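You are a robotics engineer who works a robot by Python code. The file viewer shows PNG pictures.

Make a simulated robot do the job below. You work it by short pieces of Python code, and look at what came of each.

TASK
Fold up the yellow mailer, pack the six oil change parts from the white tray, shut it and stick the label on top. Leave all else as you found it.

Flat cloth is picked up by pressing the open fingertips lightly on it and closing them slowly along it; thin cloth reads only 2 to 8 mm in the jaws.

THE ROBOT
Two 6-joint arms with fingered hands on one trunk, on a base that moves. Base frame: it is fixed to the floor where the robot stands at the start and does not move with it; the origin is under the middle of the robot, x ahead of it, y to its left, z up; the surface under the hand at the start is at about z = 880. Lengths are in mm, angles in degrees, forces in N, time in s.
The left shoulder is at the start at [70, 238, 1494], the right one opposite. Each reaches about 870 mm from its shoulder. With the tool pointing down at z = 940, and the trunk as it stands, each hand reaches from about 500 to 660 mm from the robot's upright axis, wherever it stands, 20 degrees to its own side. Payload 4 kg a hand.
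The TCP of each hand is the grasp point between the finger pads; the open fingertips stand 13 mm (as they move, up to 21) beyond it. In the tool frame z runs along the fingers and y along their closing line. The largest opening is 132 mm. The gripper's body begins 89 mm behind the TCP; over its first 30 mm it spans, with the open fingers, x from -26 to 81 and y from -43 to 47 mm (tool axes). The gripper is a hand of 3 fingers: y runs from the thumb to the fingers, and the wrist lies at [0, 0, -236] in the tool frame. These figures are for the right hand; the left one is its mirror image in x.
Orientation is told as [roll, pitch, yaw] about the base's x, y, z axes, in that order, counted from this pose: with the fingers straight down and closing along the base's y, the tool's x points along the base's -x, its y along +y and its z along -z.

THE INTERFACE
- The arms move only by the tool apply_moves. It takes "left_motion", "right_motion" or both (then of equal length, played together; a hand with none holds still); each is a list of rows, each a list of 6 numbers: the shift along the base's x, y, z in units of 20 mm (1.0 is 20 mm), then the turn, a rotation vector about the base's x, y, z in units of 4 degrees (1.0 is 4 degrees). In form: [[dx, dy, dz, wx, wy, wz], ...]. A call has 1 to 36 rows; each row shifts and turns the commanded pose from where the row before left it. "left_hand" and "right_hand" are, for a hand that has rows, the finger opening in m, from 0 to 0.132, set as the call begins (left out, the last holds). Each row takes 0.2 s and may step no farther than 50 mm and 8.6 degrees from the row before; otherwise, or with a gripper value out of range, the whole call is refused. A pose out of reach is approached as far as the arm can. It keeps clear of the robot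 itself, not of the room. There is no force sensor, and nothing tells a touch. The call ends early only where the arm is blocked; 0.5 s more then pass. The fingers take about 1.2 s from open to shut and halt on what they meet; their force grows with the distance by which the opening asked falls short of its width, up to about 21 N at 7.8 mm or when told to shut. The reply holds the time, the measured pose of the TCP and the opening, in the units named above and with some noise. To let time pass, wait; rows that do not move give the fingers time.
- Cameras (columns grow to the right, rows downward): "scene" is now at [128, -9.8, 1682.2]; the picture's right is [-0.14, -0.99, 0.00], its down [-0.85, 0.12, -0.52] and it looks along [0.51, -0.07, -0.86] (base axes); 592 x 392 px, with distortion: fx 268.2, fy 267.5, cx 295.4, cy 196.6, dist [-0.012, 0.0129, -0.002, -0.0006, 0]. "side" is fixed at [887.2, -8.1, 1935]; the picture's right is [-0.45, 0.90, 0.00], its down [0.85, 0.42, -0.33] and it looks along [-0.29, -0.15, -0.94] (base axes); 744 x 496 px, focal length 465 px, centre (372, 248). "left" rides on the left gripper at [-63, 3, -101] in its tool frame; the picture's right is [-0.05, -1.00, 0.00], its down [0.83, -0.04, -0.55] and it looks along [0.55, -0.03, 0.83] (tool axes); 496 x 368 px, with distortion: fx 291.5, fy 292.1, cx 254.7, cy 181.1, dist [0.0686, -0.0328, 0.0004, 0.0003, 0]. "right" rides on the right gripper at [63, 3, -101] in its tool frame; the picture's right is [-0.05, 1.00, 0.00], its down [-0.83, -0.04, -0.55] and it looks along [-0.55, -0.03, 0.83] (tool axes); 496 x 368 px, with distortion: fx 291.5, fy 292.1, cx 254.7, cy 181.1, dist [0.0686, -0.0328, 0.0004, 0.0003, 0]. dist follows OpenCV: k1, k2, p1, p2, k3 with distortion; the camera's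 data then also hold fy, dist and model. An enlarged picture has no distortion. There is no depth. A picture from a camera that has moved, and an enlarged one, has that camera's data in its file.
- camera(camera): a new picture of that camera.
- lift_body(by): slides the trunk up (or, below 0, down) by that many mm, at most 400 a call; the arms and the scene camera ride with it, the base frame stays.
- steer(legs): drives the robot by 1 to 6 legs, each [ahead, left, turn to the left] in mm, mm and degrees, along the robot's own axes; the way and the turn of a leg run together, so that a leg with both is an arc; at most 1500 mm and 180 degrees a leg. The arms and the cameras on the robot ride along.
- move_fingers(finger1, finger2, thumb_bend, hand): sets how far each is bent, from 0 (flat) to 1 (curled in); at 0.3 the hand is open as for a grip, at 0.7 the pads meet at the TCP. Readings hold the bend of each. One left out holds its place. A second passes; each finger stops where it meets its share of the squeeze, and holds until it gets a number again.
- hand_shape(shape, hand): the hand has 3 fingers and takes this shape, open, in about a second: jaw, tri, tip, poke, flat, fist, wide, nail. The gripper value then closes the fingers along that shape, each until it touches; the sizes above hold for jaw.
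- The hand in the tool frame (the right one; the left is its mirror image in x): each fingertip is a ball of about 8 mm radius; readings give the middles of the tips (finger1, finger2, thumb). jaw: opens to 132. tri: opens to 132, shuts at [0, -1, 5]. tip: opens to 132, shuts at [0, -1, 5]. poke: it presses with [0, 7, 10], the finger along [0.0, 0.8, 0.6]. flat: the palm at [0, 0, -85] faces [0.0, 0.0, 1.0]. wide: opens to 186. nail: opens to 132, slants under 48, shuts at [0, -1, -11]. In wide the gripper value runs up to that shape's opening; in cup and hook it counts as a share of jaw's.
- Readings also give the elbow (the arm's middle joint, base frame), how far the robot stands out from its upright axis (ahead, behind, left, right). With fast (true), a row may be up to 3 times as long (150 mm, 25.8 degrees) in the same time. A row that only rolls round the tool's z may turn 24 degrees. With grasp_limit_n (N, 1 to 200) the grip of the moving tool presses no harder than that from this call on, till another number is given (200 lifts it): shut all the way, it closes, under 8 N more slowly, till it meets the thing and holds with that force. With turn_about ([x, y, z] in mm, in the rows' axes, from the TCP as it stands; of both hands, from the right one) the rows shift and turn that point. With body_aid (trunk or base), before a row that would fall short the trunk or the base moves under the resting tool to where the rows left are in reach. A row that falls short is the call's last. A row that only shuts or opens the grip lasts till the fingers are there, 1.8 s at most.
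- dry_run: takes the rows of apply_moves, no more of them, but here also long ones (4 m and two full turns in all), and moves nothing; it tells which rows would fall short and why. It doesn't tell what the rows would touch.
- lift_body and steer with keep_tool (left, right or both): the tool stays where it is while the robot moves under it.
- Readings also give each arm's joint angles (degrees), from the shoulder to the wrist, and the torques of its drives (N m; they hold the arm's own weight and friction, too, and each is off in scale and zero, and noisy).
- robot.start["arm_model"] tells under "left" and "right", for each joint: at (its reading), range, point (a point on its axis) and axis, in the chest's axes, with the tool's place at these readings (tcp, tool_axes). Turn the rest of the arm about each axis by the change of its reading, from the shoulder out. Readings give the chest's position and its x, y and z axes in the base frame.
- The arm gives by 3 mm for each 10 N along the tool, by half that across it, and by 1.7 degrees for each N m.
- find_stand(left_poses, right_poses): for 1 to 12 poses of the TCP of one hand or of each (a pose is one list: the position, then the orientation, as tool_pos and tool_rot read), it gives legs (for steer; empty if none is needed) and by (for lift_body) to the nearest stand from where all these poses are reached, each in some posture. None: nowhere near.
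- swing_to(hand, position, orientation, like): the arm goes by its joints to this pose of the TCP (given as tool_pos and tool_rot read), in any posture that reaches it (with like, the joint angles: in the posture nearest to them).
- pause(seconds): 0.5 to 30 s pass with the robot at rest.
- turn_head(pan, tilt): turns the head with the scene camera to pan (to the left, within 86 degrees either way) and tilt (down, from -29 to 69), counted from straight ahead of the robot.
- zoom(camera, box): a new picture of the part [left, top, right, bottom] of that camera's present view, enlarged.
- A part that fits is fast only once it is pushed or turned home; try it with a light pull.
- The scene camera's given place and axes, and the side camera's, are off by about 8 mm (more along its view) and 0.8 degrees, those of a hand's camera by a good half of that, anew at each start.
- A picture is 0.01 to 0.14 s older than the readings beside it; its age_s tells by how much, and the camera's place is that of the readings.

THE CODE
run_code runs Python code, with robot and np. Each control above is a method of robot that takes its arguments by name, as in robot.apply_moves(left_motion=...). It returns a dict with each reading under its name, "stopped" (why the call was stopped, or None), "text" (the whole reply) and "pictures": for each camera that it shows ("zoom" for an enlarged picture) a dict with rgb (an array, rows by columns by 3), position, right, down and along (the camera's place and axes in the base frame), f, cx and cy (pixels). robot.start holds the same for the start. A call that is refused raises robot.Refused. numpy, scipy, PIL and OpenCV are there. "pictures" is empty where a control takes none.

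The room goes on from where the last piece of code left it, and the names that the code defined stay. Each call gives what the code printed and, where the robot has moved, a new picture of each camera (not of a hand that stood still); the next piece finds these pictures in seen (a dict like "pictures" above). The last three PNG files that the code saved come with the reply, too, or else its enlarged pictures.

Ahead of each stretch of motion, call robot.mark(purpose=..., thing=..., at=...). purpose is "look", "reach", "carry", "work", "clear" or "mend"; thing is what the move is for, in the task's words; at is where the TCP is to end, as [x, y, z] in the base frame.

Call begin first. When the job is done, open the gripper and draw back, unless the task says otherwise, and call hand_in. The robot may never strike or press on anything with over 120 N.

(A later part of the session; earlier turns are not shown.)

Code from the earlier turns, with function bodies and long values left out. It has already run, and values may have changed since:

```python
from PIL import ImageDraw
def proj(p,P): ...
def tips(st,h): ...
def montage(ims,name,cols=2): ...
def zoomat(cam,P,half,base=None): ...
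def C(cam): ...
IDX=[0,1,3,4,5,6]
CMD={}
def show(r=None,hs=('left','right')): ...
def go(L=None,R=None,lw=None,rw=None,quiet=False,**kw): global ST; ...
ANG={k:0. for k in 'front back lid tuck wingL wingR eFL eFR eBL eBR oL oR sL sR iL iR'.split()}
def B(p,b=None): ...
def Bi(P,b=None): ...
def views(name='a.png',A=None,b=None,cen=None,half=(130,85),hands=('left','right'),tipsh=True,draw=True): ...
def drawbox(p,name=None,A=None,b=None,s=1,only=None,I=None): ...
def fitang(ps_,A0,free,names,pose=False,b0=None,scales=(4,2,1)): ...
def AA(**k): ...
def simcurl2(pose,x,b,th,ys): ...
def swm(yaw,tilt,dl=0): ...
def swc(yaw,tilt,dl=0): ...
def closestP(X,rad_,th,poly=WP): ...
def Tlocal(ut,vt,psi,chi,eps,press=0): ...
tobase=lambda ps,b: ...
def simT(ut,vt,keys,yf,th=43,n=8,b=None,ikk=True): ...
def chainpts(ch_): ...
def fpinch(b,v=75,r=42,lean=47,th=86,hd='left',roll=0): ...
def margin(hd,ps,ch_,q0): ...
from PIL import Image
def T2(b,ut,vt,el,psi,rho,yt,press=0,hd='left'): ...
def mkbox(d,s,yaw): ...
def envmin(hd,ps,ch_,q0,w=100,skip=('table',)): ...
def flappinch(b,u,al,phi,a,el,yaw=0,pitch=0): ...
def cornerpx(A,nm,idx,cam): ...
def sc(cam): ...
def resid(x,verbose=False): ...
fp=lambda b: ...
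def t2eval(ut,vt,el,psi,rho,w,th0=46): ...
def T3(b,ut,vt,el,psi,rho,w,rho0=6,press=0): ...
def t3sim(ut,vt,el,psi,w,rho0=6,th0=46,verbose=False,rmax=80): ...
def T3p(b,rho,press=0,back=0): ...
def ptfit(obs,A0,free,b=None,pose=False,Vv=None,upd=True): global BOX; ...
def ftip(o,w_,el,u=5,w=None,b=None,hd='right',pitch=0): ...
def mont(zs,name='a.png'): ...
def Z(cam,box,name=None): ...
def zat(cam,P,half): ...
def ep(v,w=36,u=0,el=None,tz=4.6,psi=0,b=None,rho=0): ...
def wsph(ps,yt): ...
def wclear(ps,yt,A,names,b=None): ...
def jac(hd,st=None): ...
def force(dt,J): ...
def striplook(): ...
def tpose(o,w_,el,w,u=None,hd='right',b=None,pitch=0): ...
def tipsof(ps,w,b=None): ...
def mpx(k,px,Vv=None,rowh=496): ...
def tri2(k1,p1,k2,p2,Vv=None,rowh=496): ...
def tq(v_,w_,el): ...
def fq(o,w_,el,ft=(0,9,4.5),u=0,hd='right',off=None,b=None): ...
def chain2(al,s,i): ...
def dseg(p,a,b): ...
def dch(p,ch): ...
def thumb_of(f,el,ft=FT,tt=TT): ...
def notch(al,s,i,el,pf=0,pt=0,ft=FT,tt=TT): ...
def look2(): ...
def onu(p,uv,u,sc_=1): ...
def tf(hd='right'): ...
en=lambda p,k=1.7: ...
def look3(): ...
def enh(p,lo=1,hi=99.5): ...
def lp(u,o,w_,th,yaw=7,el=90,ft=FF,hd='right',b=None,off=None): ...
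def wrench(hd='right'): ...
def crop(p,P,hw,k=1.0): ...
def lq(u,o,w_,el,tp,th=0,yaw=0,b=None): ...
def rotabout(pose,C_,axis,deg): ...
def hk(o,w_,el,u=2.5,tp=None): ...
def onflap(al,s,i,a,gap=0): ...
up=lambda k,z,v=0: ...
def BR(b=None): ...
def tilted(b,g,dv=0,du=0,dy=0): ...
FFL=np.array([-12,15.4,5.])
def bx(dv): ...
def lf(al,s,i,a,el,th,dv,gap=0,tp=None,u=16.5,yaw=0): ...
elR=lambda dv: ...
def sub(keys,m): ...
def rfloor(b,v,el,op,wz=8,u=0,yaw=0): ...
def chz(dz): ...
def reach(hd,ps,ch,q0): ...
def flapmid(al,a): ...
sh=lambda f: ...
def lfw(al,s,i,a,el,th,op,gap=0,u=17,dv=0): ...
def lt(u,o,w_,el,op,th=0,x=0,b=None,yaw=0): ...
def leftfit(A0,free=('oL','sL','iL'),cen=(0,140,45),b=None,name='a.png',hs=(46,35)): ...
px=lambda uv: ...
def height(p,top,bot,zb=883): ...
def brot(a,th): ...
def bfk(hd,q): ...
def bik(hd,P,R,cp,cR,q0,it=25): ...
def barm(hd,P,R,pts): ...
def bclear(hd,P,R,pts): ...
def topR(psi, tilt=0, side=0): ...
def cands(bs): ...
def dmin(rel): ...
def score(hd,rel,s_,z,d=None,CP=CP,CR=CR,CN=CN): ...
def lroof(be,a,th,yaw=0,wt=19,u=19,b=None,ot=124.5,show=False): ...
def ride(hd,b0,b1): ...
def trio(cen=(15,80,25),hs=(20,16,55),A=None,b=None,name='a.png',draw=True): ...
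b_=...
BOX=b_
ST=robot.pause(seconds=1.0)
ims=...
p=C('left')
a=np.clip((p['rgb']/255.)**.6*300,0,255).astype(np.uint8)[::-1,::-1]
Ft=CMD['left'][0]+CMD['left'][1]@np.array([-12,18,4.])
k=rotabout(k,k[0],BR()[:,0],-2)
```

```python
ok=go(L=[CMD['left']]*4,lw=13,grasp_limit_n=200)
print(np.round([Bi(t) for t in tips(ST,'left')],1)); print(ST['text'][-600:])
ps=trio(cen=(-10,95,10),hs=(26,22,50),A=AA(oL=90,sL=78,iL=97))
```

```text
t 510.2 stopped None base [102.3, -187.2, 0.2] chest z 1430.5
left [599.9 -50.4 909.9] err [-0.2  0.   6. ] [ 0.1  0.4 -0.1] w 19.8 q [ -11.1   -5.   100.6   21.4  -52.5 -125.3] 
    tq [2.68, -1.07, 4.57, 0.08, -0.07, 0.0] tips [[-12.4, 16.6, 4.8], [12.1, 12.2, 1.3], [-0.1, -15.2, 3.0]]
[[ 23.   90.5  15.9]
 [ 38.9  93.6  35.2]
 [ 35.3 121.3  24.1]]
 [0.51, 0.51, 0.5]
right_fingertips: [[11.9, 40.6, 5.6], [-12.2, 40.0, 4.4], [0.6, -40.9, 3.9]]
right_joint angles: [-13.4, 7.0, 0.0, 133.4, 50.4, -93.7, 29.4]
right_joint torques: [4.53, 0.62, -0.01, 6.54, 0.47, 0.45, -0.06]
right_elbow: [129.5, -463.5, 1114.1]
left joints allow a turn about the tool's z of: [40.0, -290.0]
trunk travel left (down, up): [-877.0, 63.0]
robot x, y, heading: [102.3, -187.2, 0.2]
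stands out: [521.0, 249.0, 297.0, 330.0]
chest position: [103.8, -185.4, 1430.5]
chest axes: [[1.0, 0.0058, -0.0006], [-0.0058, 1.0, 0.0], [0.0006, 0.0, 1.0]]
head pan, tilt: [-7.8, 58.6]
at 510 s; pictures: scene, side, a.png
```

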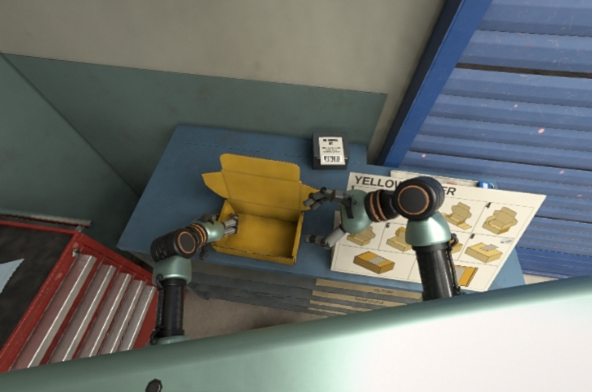

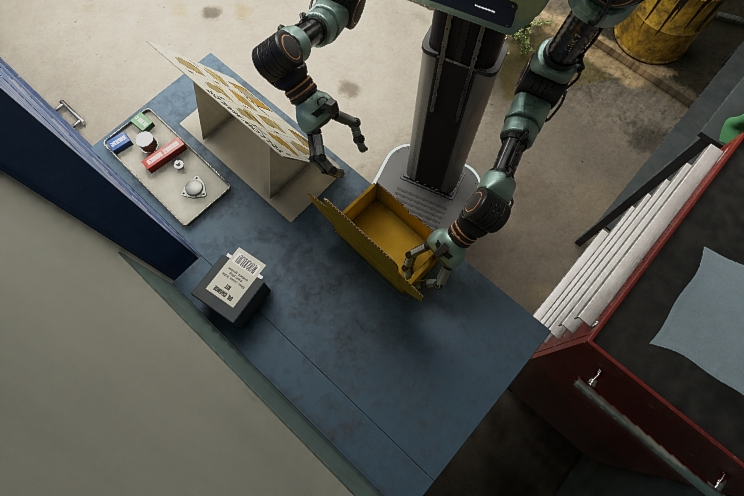

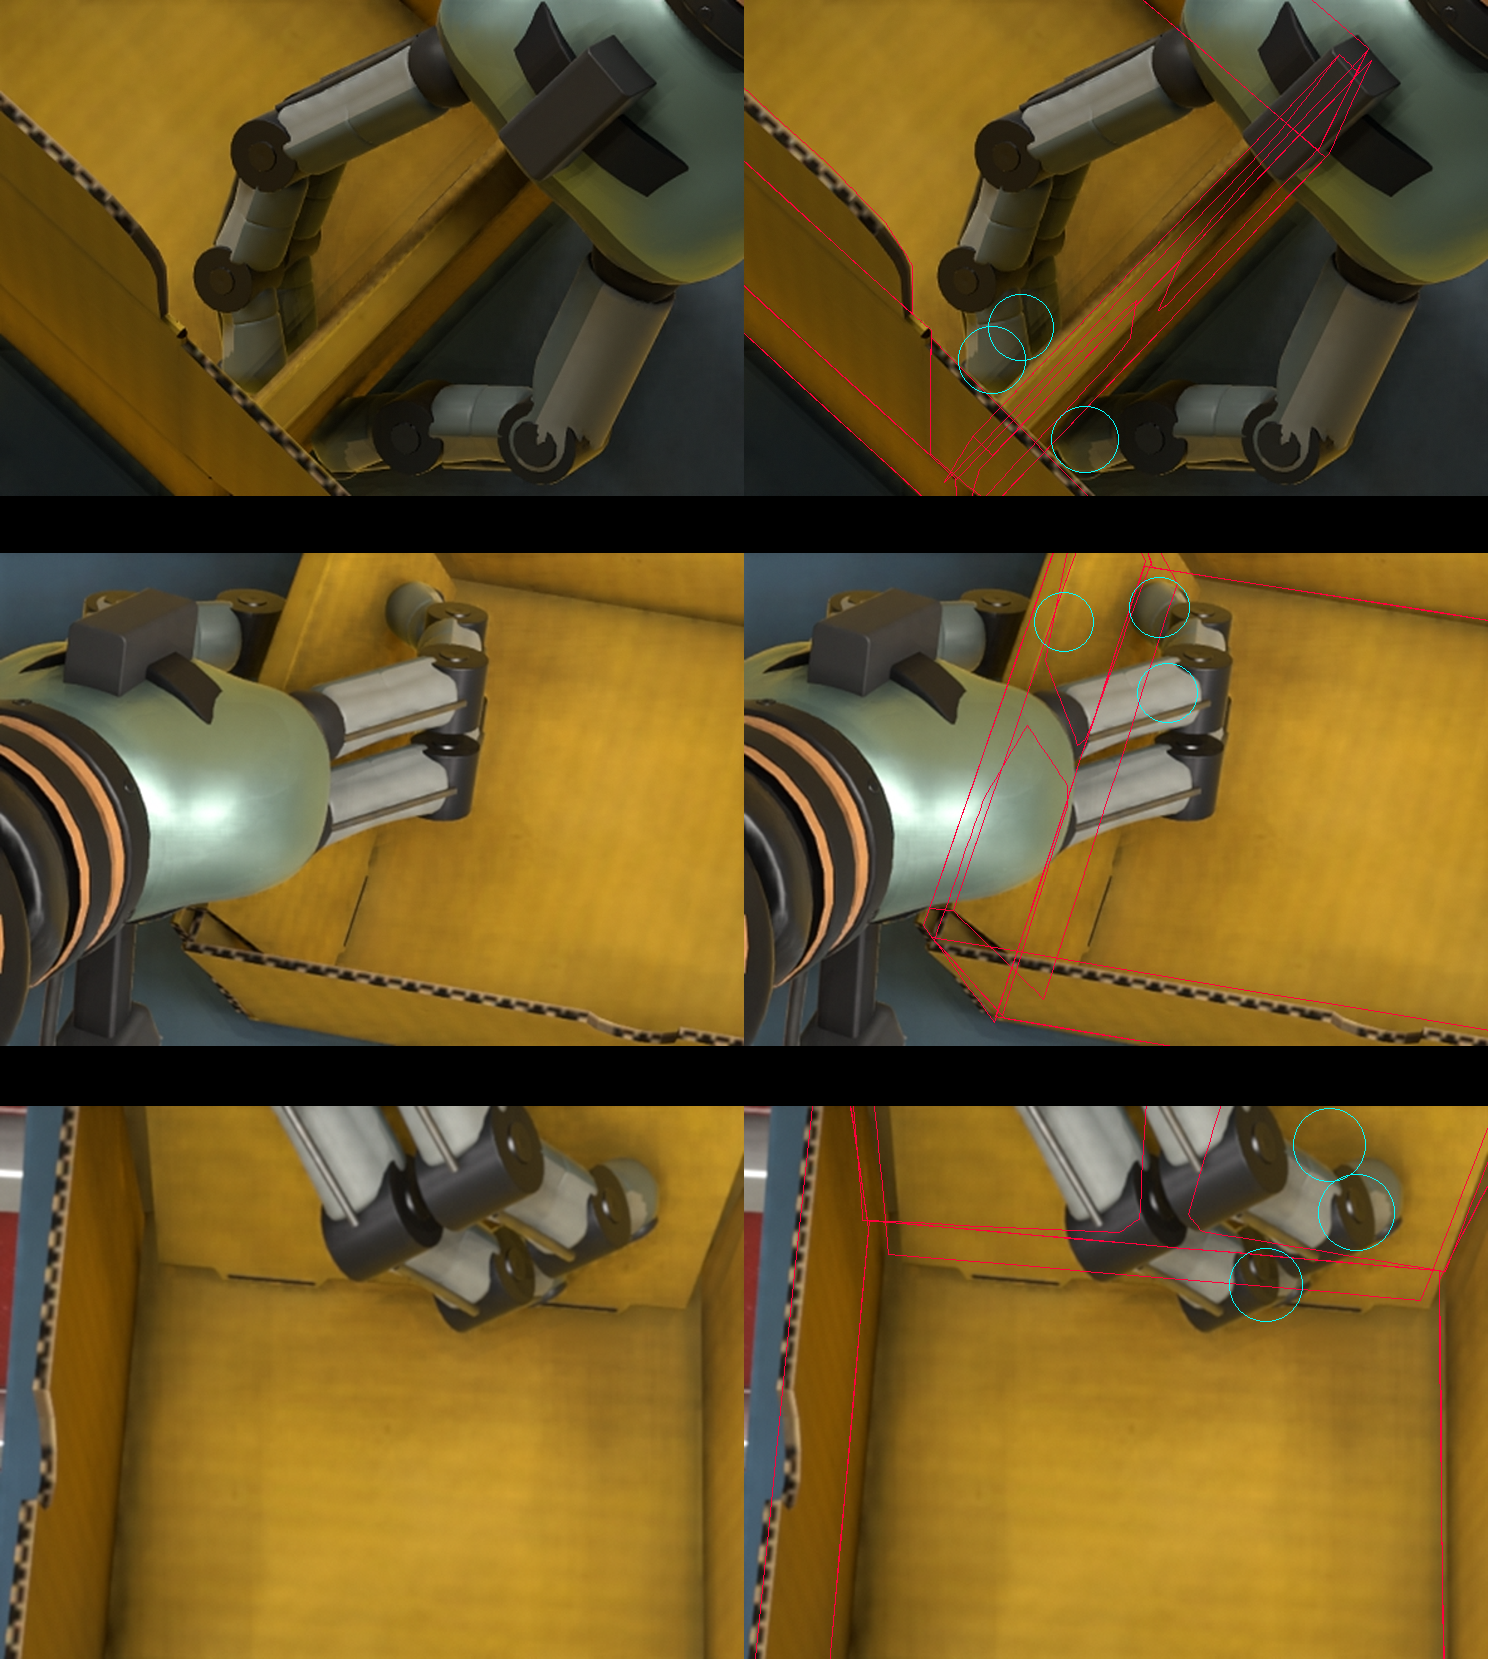

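```python
k=(CMD['left'][0]+[0,0,-4.5]+BR()@[-3,0,0],CMD['left'][1])
ok=go(L=[CMD['left'],CMD['left'],k,k],lw=24)
print(np.round([Bi(t) for t in tips(ST,'left')],1))
ok=go(L=[k]*6,lw=7)
print(np.round([Bi(t) for t in tips(ST,'left')],1))
ps=trio(cen=(-10,95,10),hs=(26,22,50),A=AA(oL=90,sL=78,iL=97))
```

```text
t 512.5 stopped None base [102.3, -187.3, 0.2] chest z 1432.5
left [595.1 -49.2 905.4] err [-2.1  0.3  6. ] [ 0.   0.6 -0.2] w 24.2 q [ -11.8   -4.8  100.4   21.8  -51.8 -125.6] 
    tq [5.09, -0.48, 6.62, 0.28, 0.59, 0.0] tips [[-11.7, 18.3, 5.1], [12.3, 14.0, 3.0], [-0.3, -17.2, 2.8]]
[[ 18.5  88.4  11.8]
 [ 35.   91.2  29.7]
 [ 30.4 123.   19.4]]
t 514.2 stopped None base [102.3, -187.3, 0.2] chest z 1432.5
left [595.2 -49.1 905.4] err [-2.   0.4  6. ] [-0.1  0.4 -0.1] w 17.4 q [ -11.8   -4.8  100.4   21.8  -51.8 -125.6] 
    tq [5.43, -0.62, 6.62, 0.35, 0.56, 0.02] tips [[-12.1, 13.9, 3.9], [12.7, 11.2, 3.3], [0.1, -12.8, 2.7]]
[[ 18.2  93.   12.2]
 [ 35.9  94.1  29.6]
 [ 30.  118.7  20. ]]
at 514 s; pictures: scene, left, side, a.png
```

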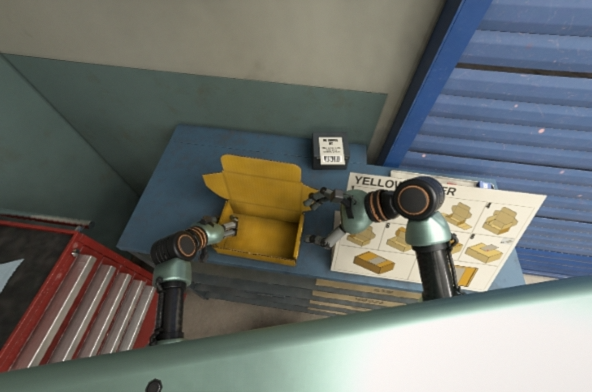

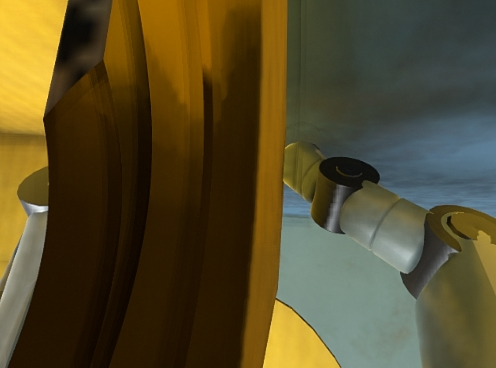

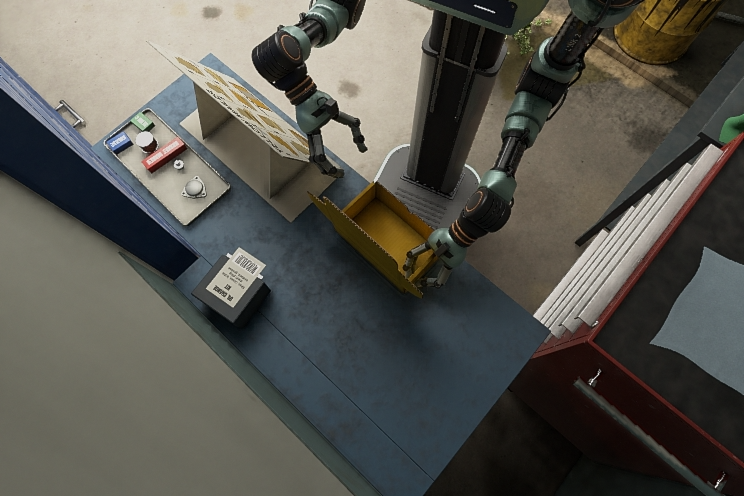

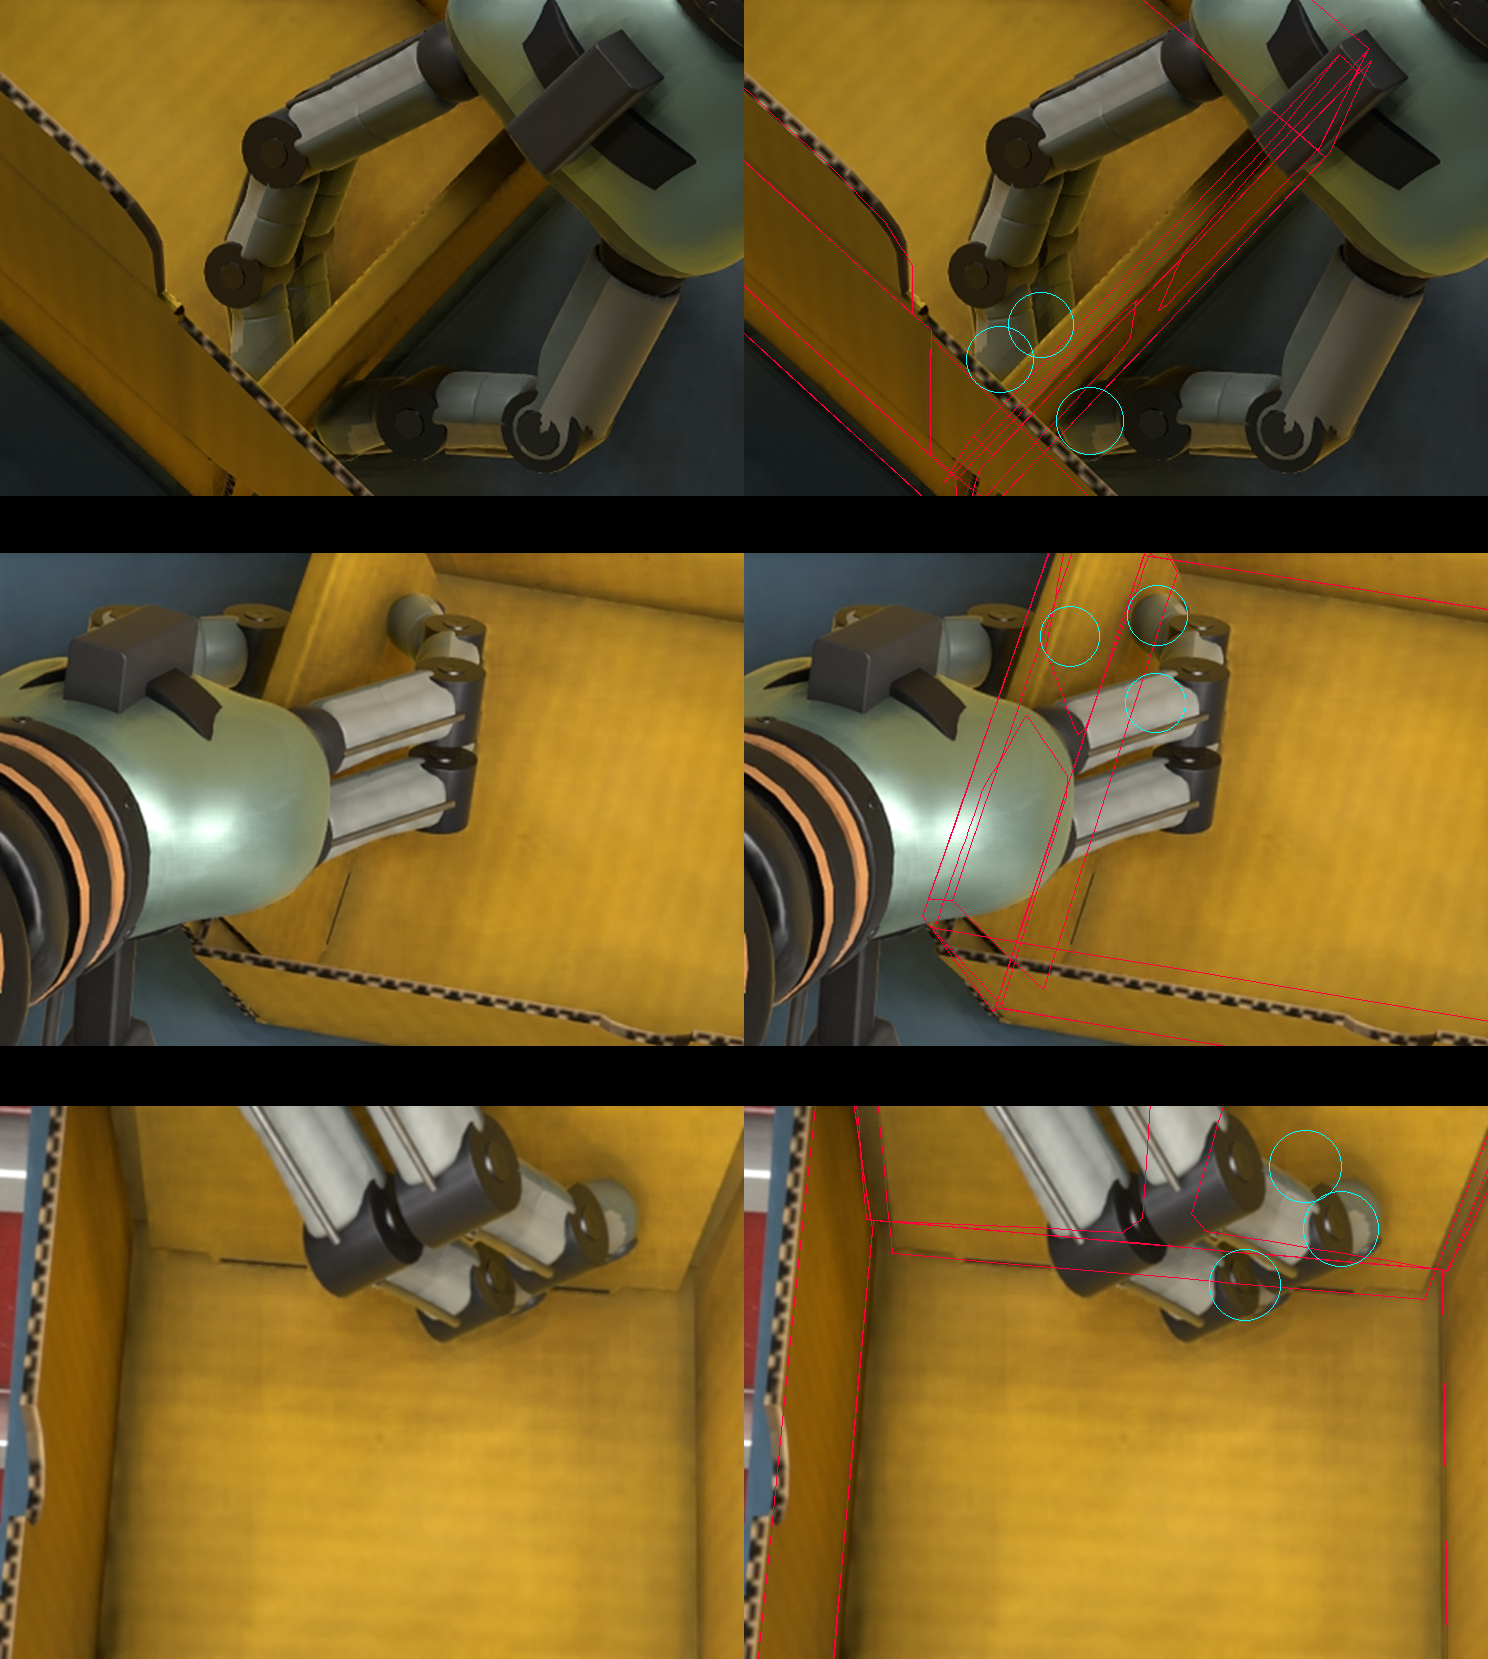

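```python
V=views('a.png',ANG,BOX,draw=False,hands=())
A_,b_=fitang([V['side'],V['scene']],ANG,[],['lid','tuck','wingR','wingL'],pose=True,b0=BOX,scales=(4,2,1))
print(np.round([Bi(t,b_) for t in tips(ST,'left')],1))
def tabs(b,A,name='a.png'):
    ims=[]
    for cam,P,hf in (('scene',[-35,100,4],8),('right',[-45,100,8],20),('right',[45,100,8],20)):
        p=zat(cam,B(P,b),hf) if cam!='right' else zoomat(cam,B(P,b),hf,C(cam))
        s=744/p['rgb'].shape[1]
        J=drawbox(p,None,A,b,s);D=ImageDraw.Draw(J)
        for u0 in (-35,35):
            X=np.array([B([u0+a,107+c,0],b) for a,c in ((-13,-2.2),(13,-2.2),(13,2.2),(-13,2.2),(-13,-2.2))]);D.line([tuple(x) for x in (proj(p,X)+.5)*s],fill=(0,255,255))
        ims+=[Image.fromarray(p['rgb']).resize((744,int(p['rgb'].shape[0]*s)),Image.BICUBIC),J]
    montage(ims,name)
tabs(b_,AA(oL=90,sL=76,iL=100))
```

```text
{} [ 535.2 -145.7  -17.4] inliers 0.53
[[ 20.2  96.7  12.2]
 [ 38.   97.7  29.6]
 [ 32.2 122.4  20. ]]
at 514 s; pictures: a.png
```

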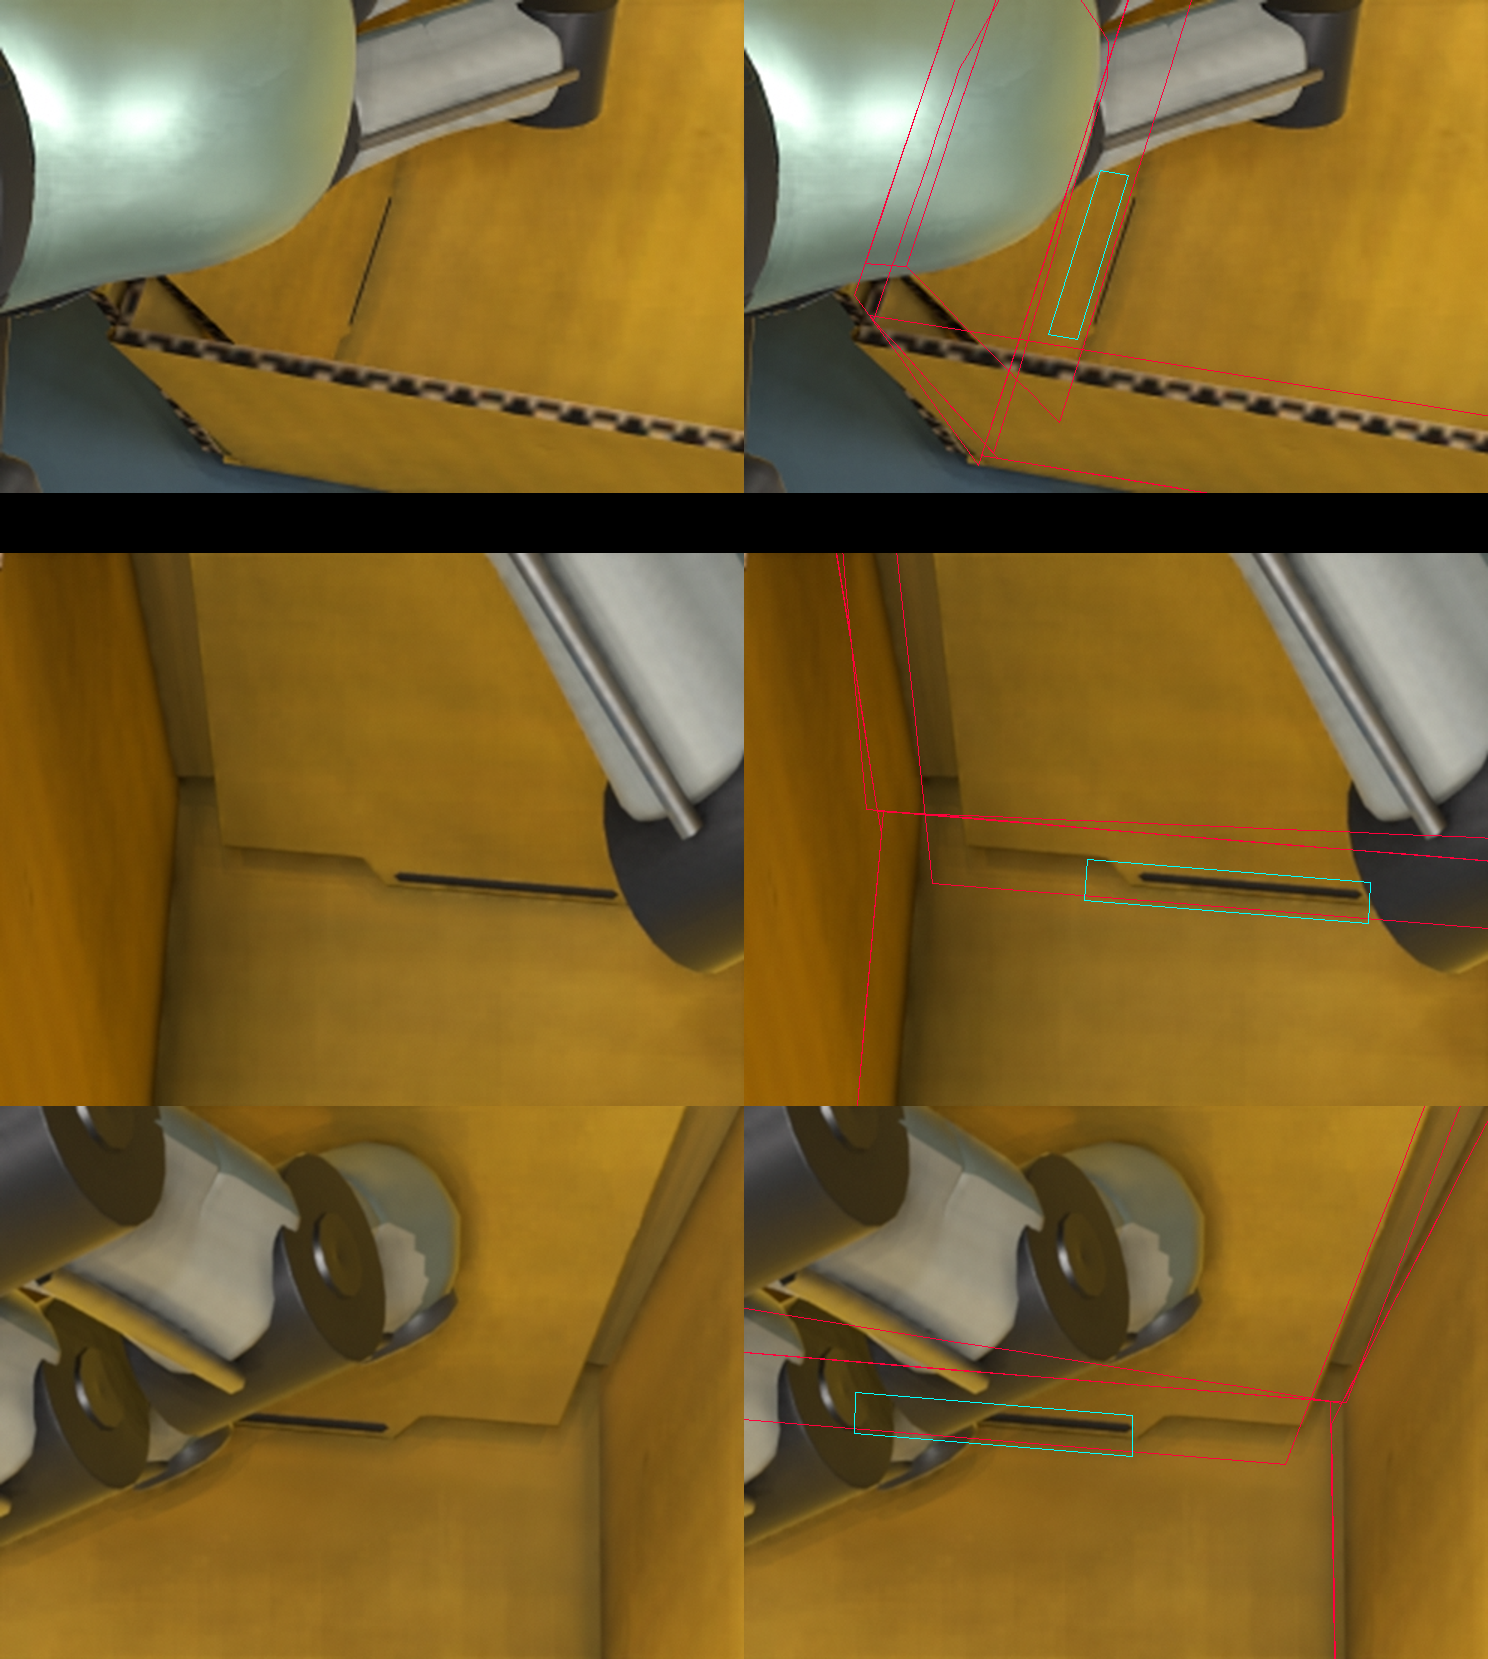

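```python
BOX=b_;B0=dict(BOX);ANG.update(oL=90,sL=76,iL=100)
Ft=CMD['left'][0]+CMD['left'][1]@np.array([-12,14,4.]); print(Bi(Ft))
k=rotabout(CMD['left'],Ft,BR()[:,1],-7); k=rotabout(k,k[0],BR()[:,0],1)
robot.mark(purpose="work",thing="yellow mailer (press the left wall's tabs into their slots)",at=[float(x) for x in k[0]])
ok=go(L=sub([CMD['left'],k],[3])+[k])
print(np.round([Bi(t) for t in tips(ST,'left')],1))
tabs(BOX,ANG)
```

```text
[22.5 96.8  6. ]
t 515.3 stopped None base [102.3, -187.3, 0.2] chest z 1432.6
left [593.4 -50.5 905.7] err [-2.5 -1.4  5.4] [0.2 0.5 0. ] w 16.3 q [ -14.9   -4.2   99.6   28.5  -42.2 -132.8] 
    tq [4.92, -0.18, 6.64, 0.4, 0.66, 0.04] tips [[-11.9, 12.6, 2.9], [12.7, 11.2, 3.3], [0.0, -12.4, 1.9]]
[[ 19.8  96.5  12. ]
 [ 35.8  95.7  30.8]
 [ 30.4 120.3  21.5]]
at 515 s; pictures: scene, left, side, a.png
```

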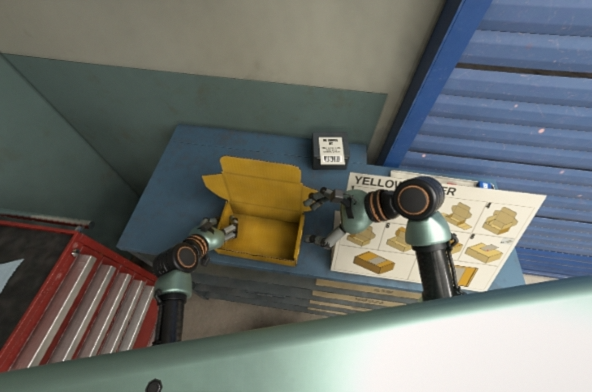

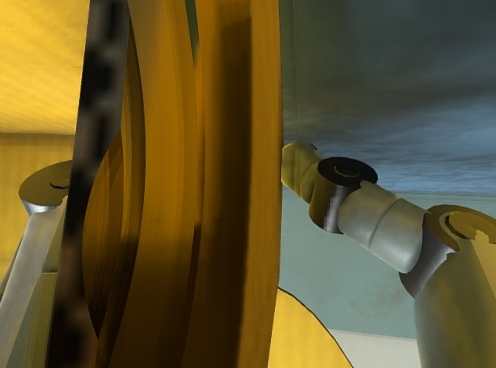

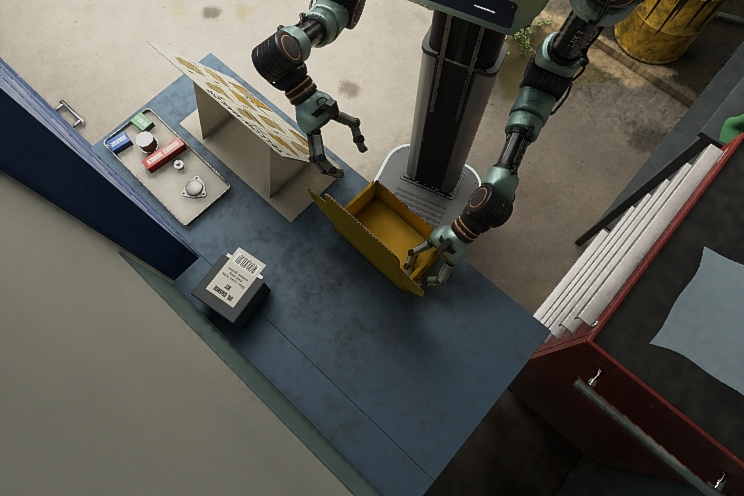

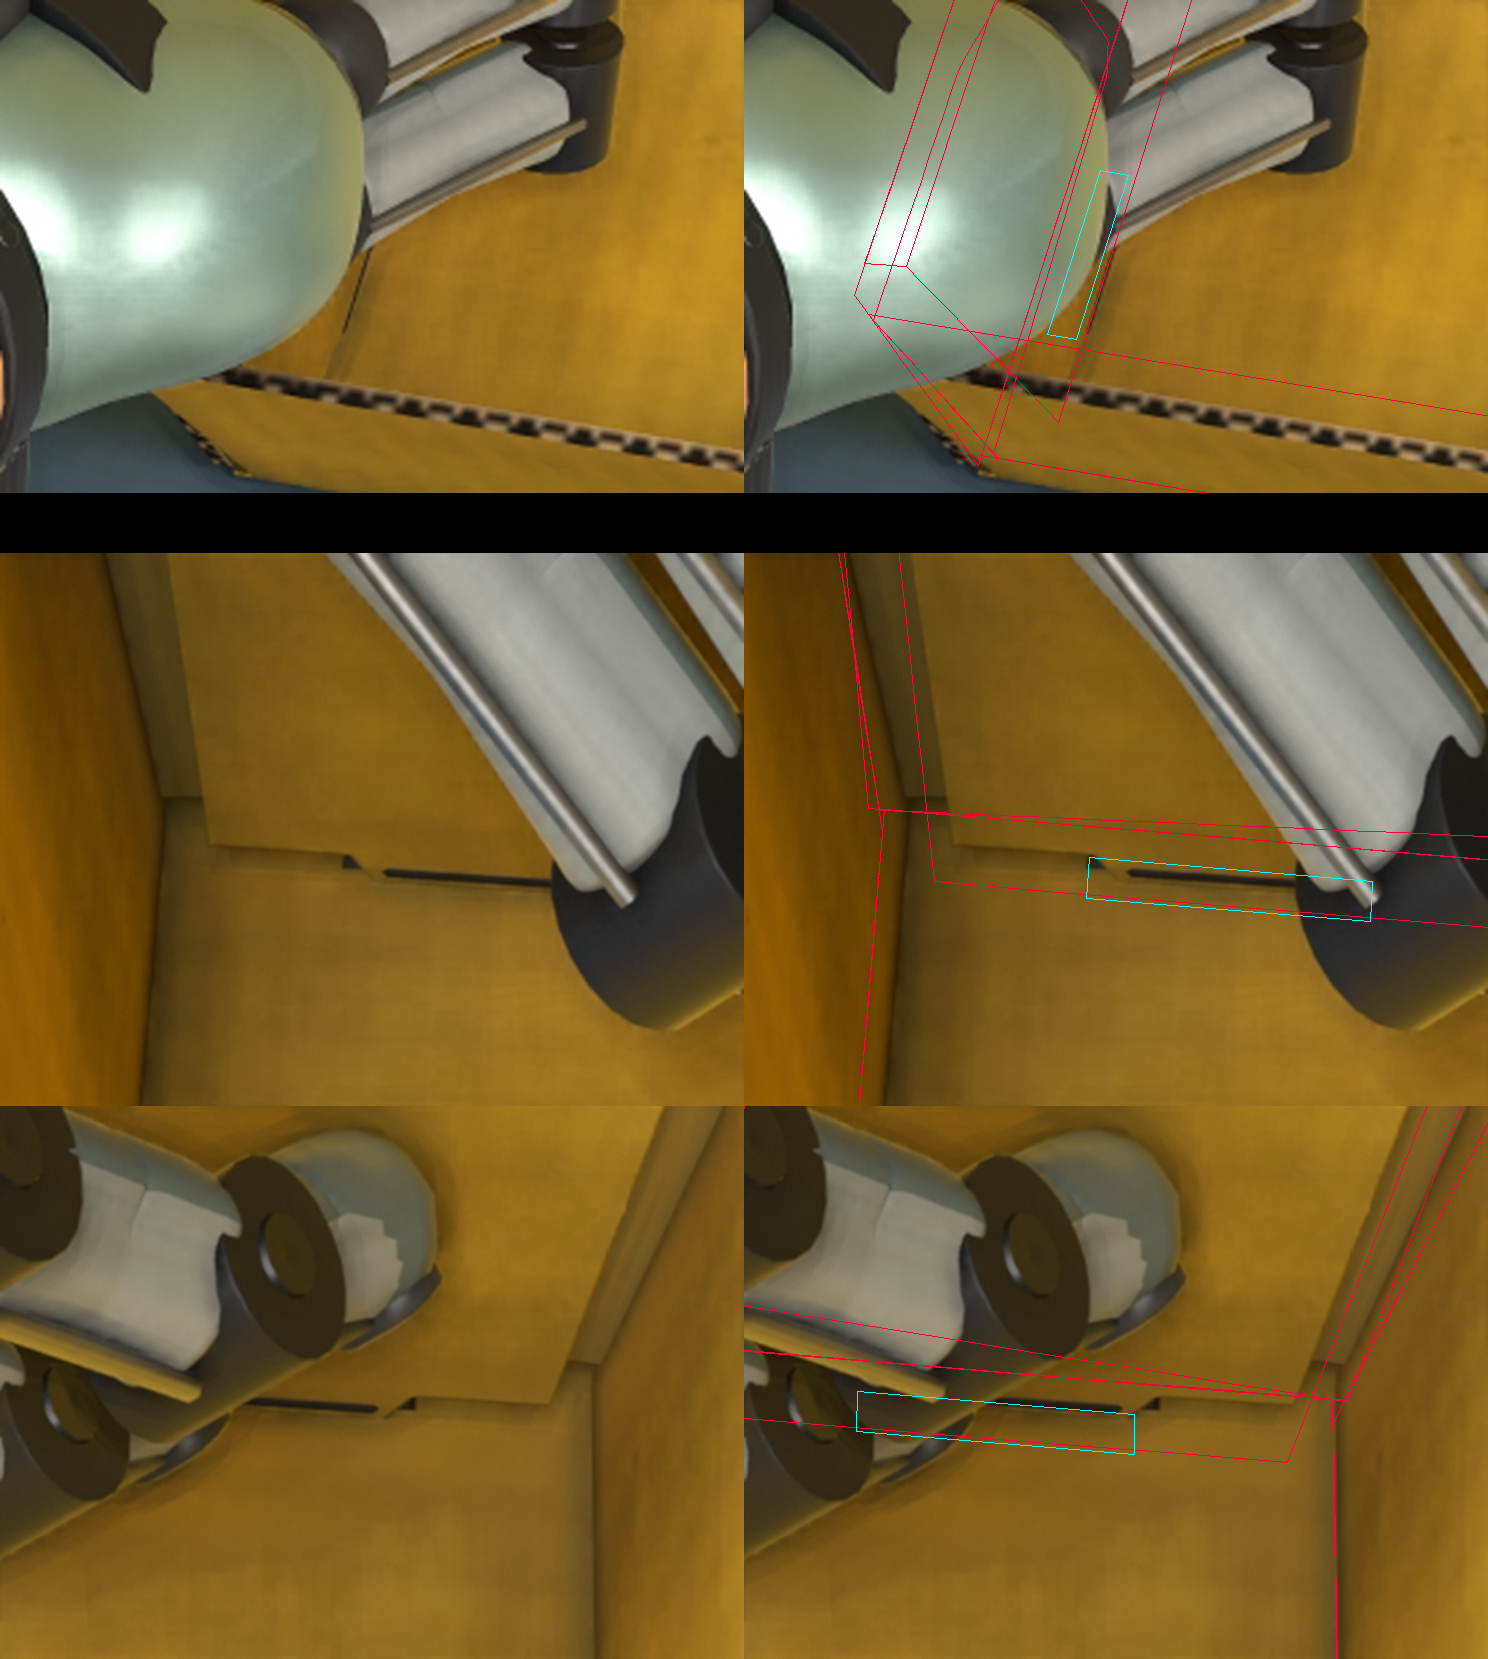

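```python
free=np.array([ST['left_joint torques'][i] for i in IDX])
k=(CMD['left'][0]+[0,0,-8],CMD['left'][1])
ok=go(L=sub([CMD['left'],k],[3])+[k])
print(np.round([Bi(t) for t in tips(ST,'left')],1)); print([x.round(1) for x in wrench('left')])
tabs(BOX,ANG)
```

```text
t 516.4 stopped None base [102.3, -187.3, 0.2] chest z 1431.9
left [594.4 -48.8 902.6] err [-1.5  0.3 10.3] [-0.1  0.  -0.1] w 14.1 q [ -14.5   -3.8   98.4   29.6  -41.5 -133.4] 
    tq [0.07, 1.21, 2.55, -0.7, -0.31, 0.01] tips [[-11.5, 12.1, 3.3], [12.8, 10.5, 2.7], [0.0, -11.5, 2.4]]
[[ 21.   98.8   9. ]
 [ 35.9  98.4  28.2]
 [ 31.1 121.2  18.1]]
[array([3.5, 0.4, 7.9]), array([-0.4,  0.2, -0.5])]
at 516 s; pictures: scene, side, a.png
```

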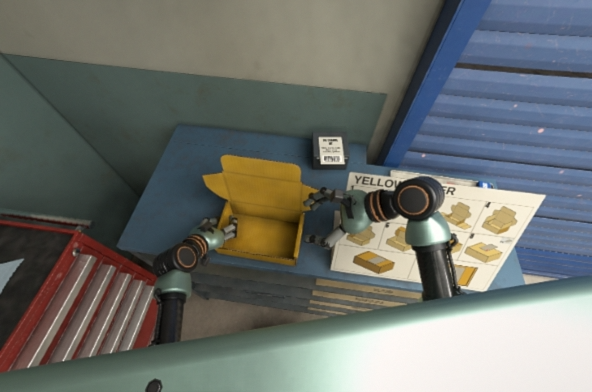

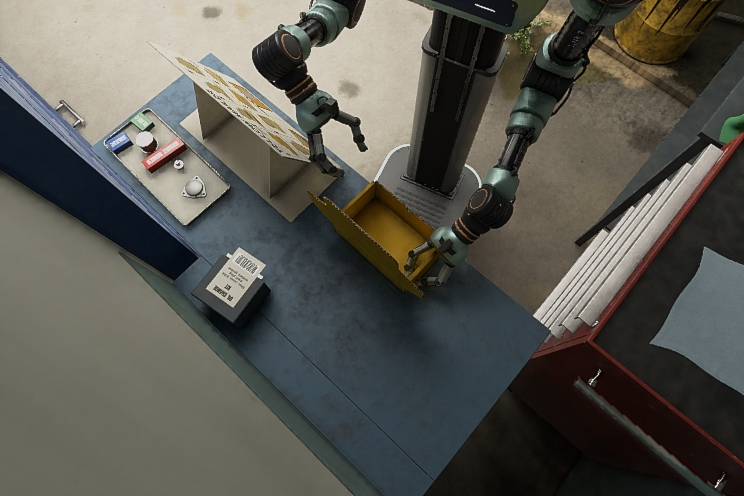

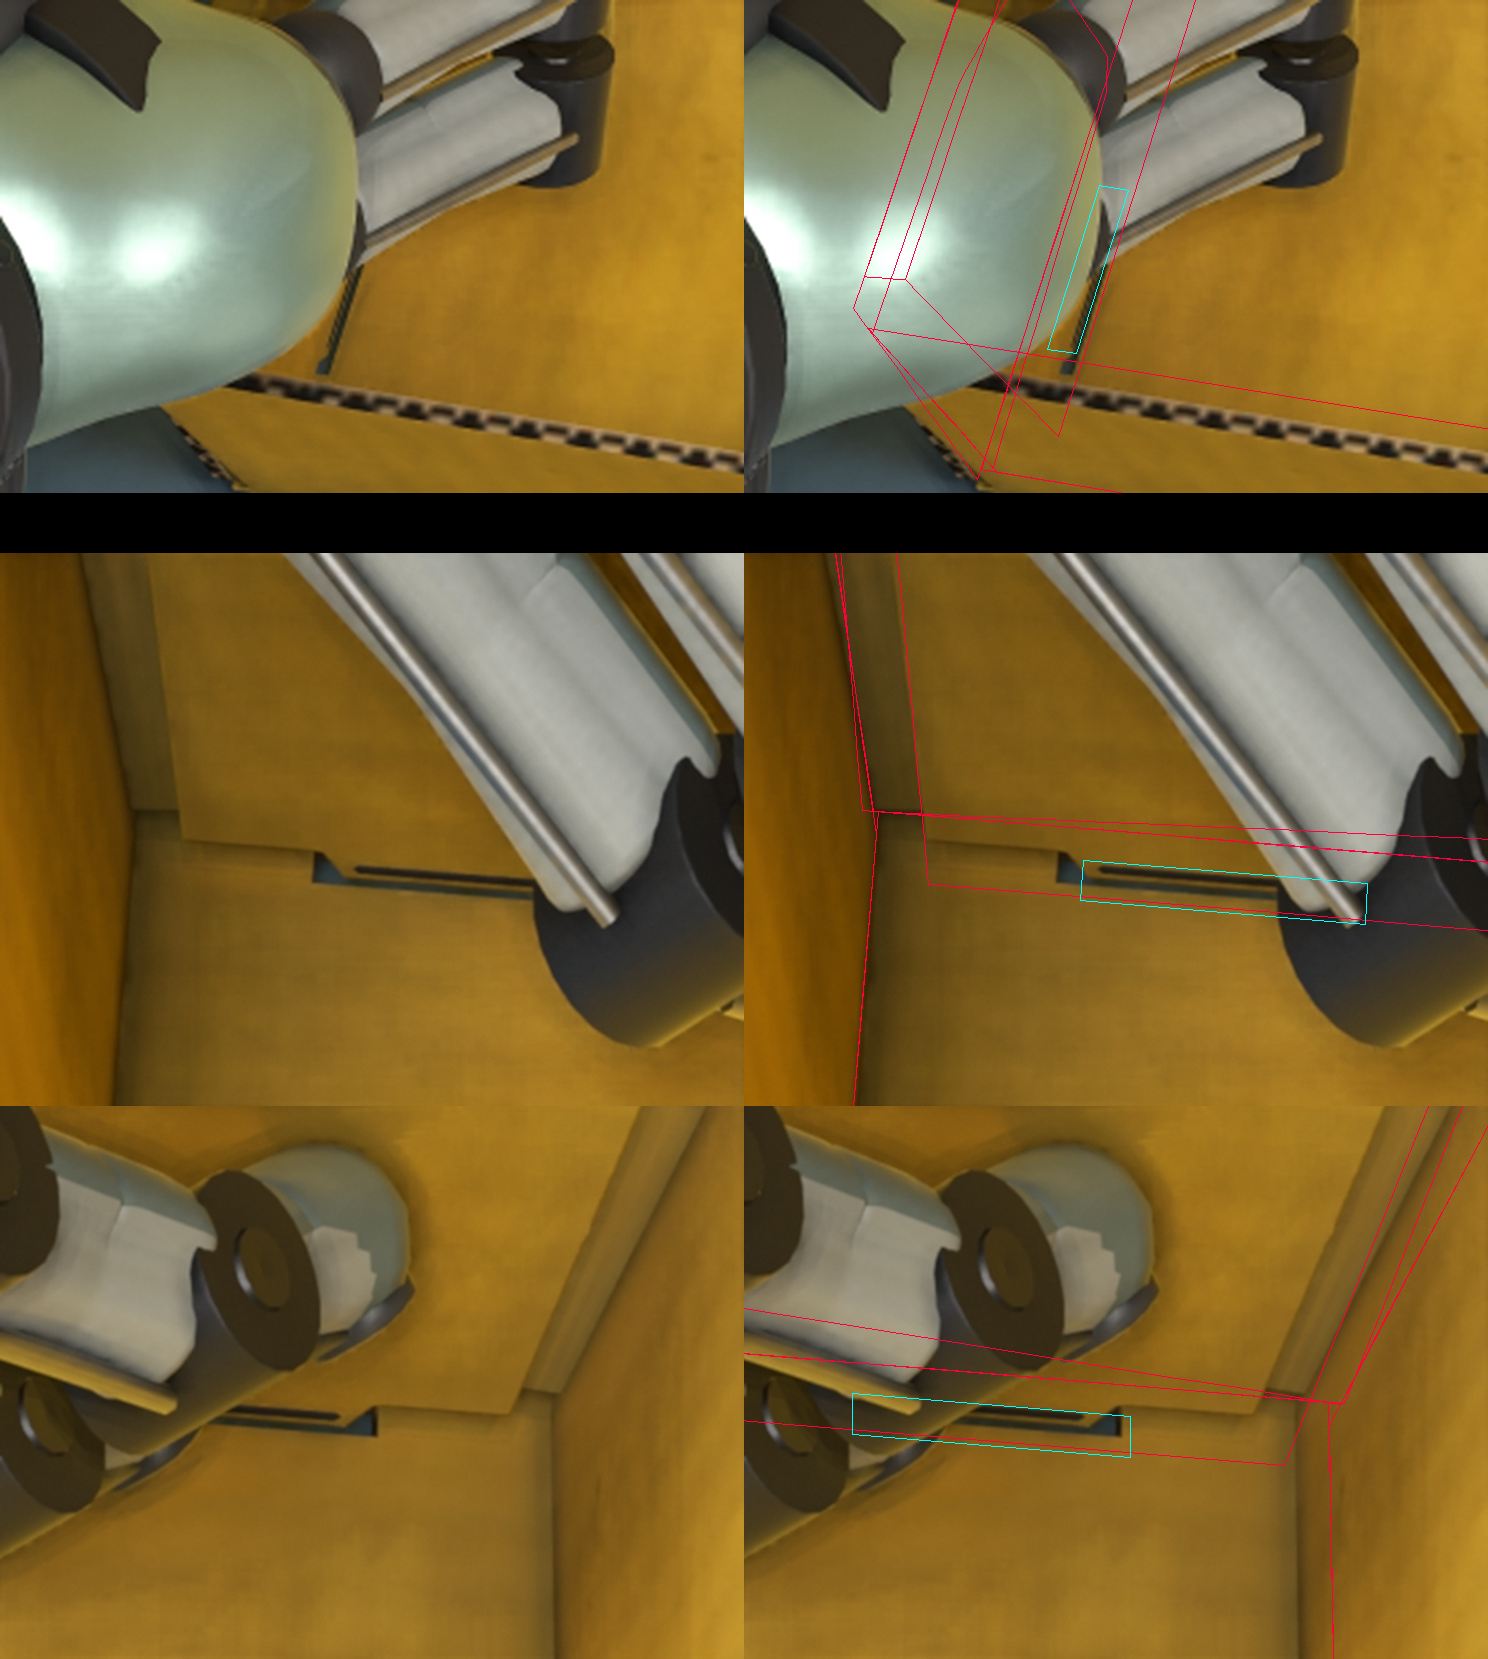

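```python
Ft=CMD['left'][0]+CMD['left'][1]@np.array([-12,12,4.])
k=rotabout(CMD['left'],Ft,BR()[:,1],-4)
ok=go(L=sub([CMD['left'],k],[2])+[k]*2,grasp_limit_n=10)
print(np.round([Bi(t) for t in tips(ST,'left')],1)); print([x.round(1) for x in wrench('left')])
tabs(BOX,ANG)
```

```text
t 517.5 stopped None base [102.4, -187.3, 0.2] chest z 1431.8
left [595.1 -47.8 903.2] err [-0.   1.1 10.5] [0.6 2.1 0.3] w 12.6 q [ -15.2   -3.3   98.    32.5  -38.9 -135.7] 
    tq [-1.84, 1.68, 0.92, -0.93, -0.26, -0.25] tips [[-11.5, 12.1, 3.3], [12.5, 11.1, 4.2], [0.0, -11.5, 2.4]]
[[ 21.8  99.9   9.4]
 [ 37.   98.8  28. ]
 [ 31.5 122.4  18.8]]
[array([ 5.4,  0.4, 12.8]), array([-0.5,  1.4, -0.5])]
at 517 s; pictures: scene, side, a.png
```

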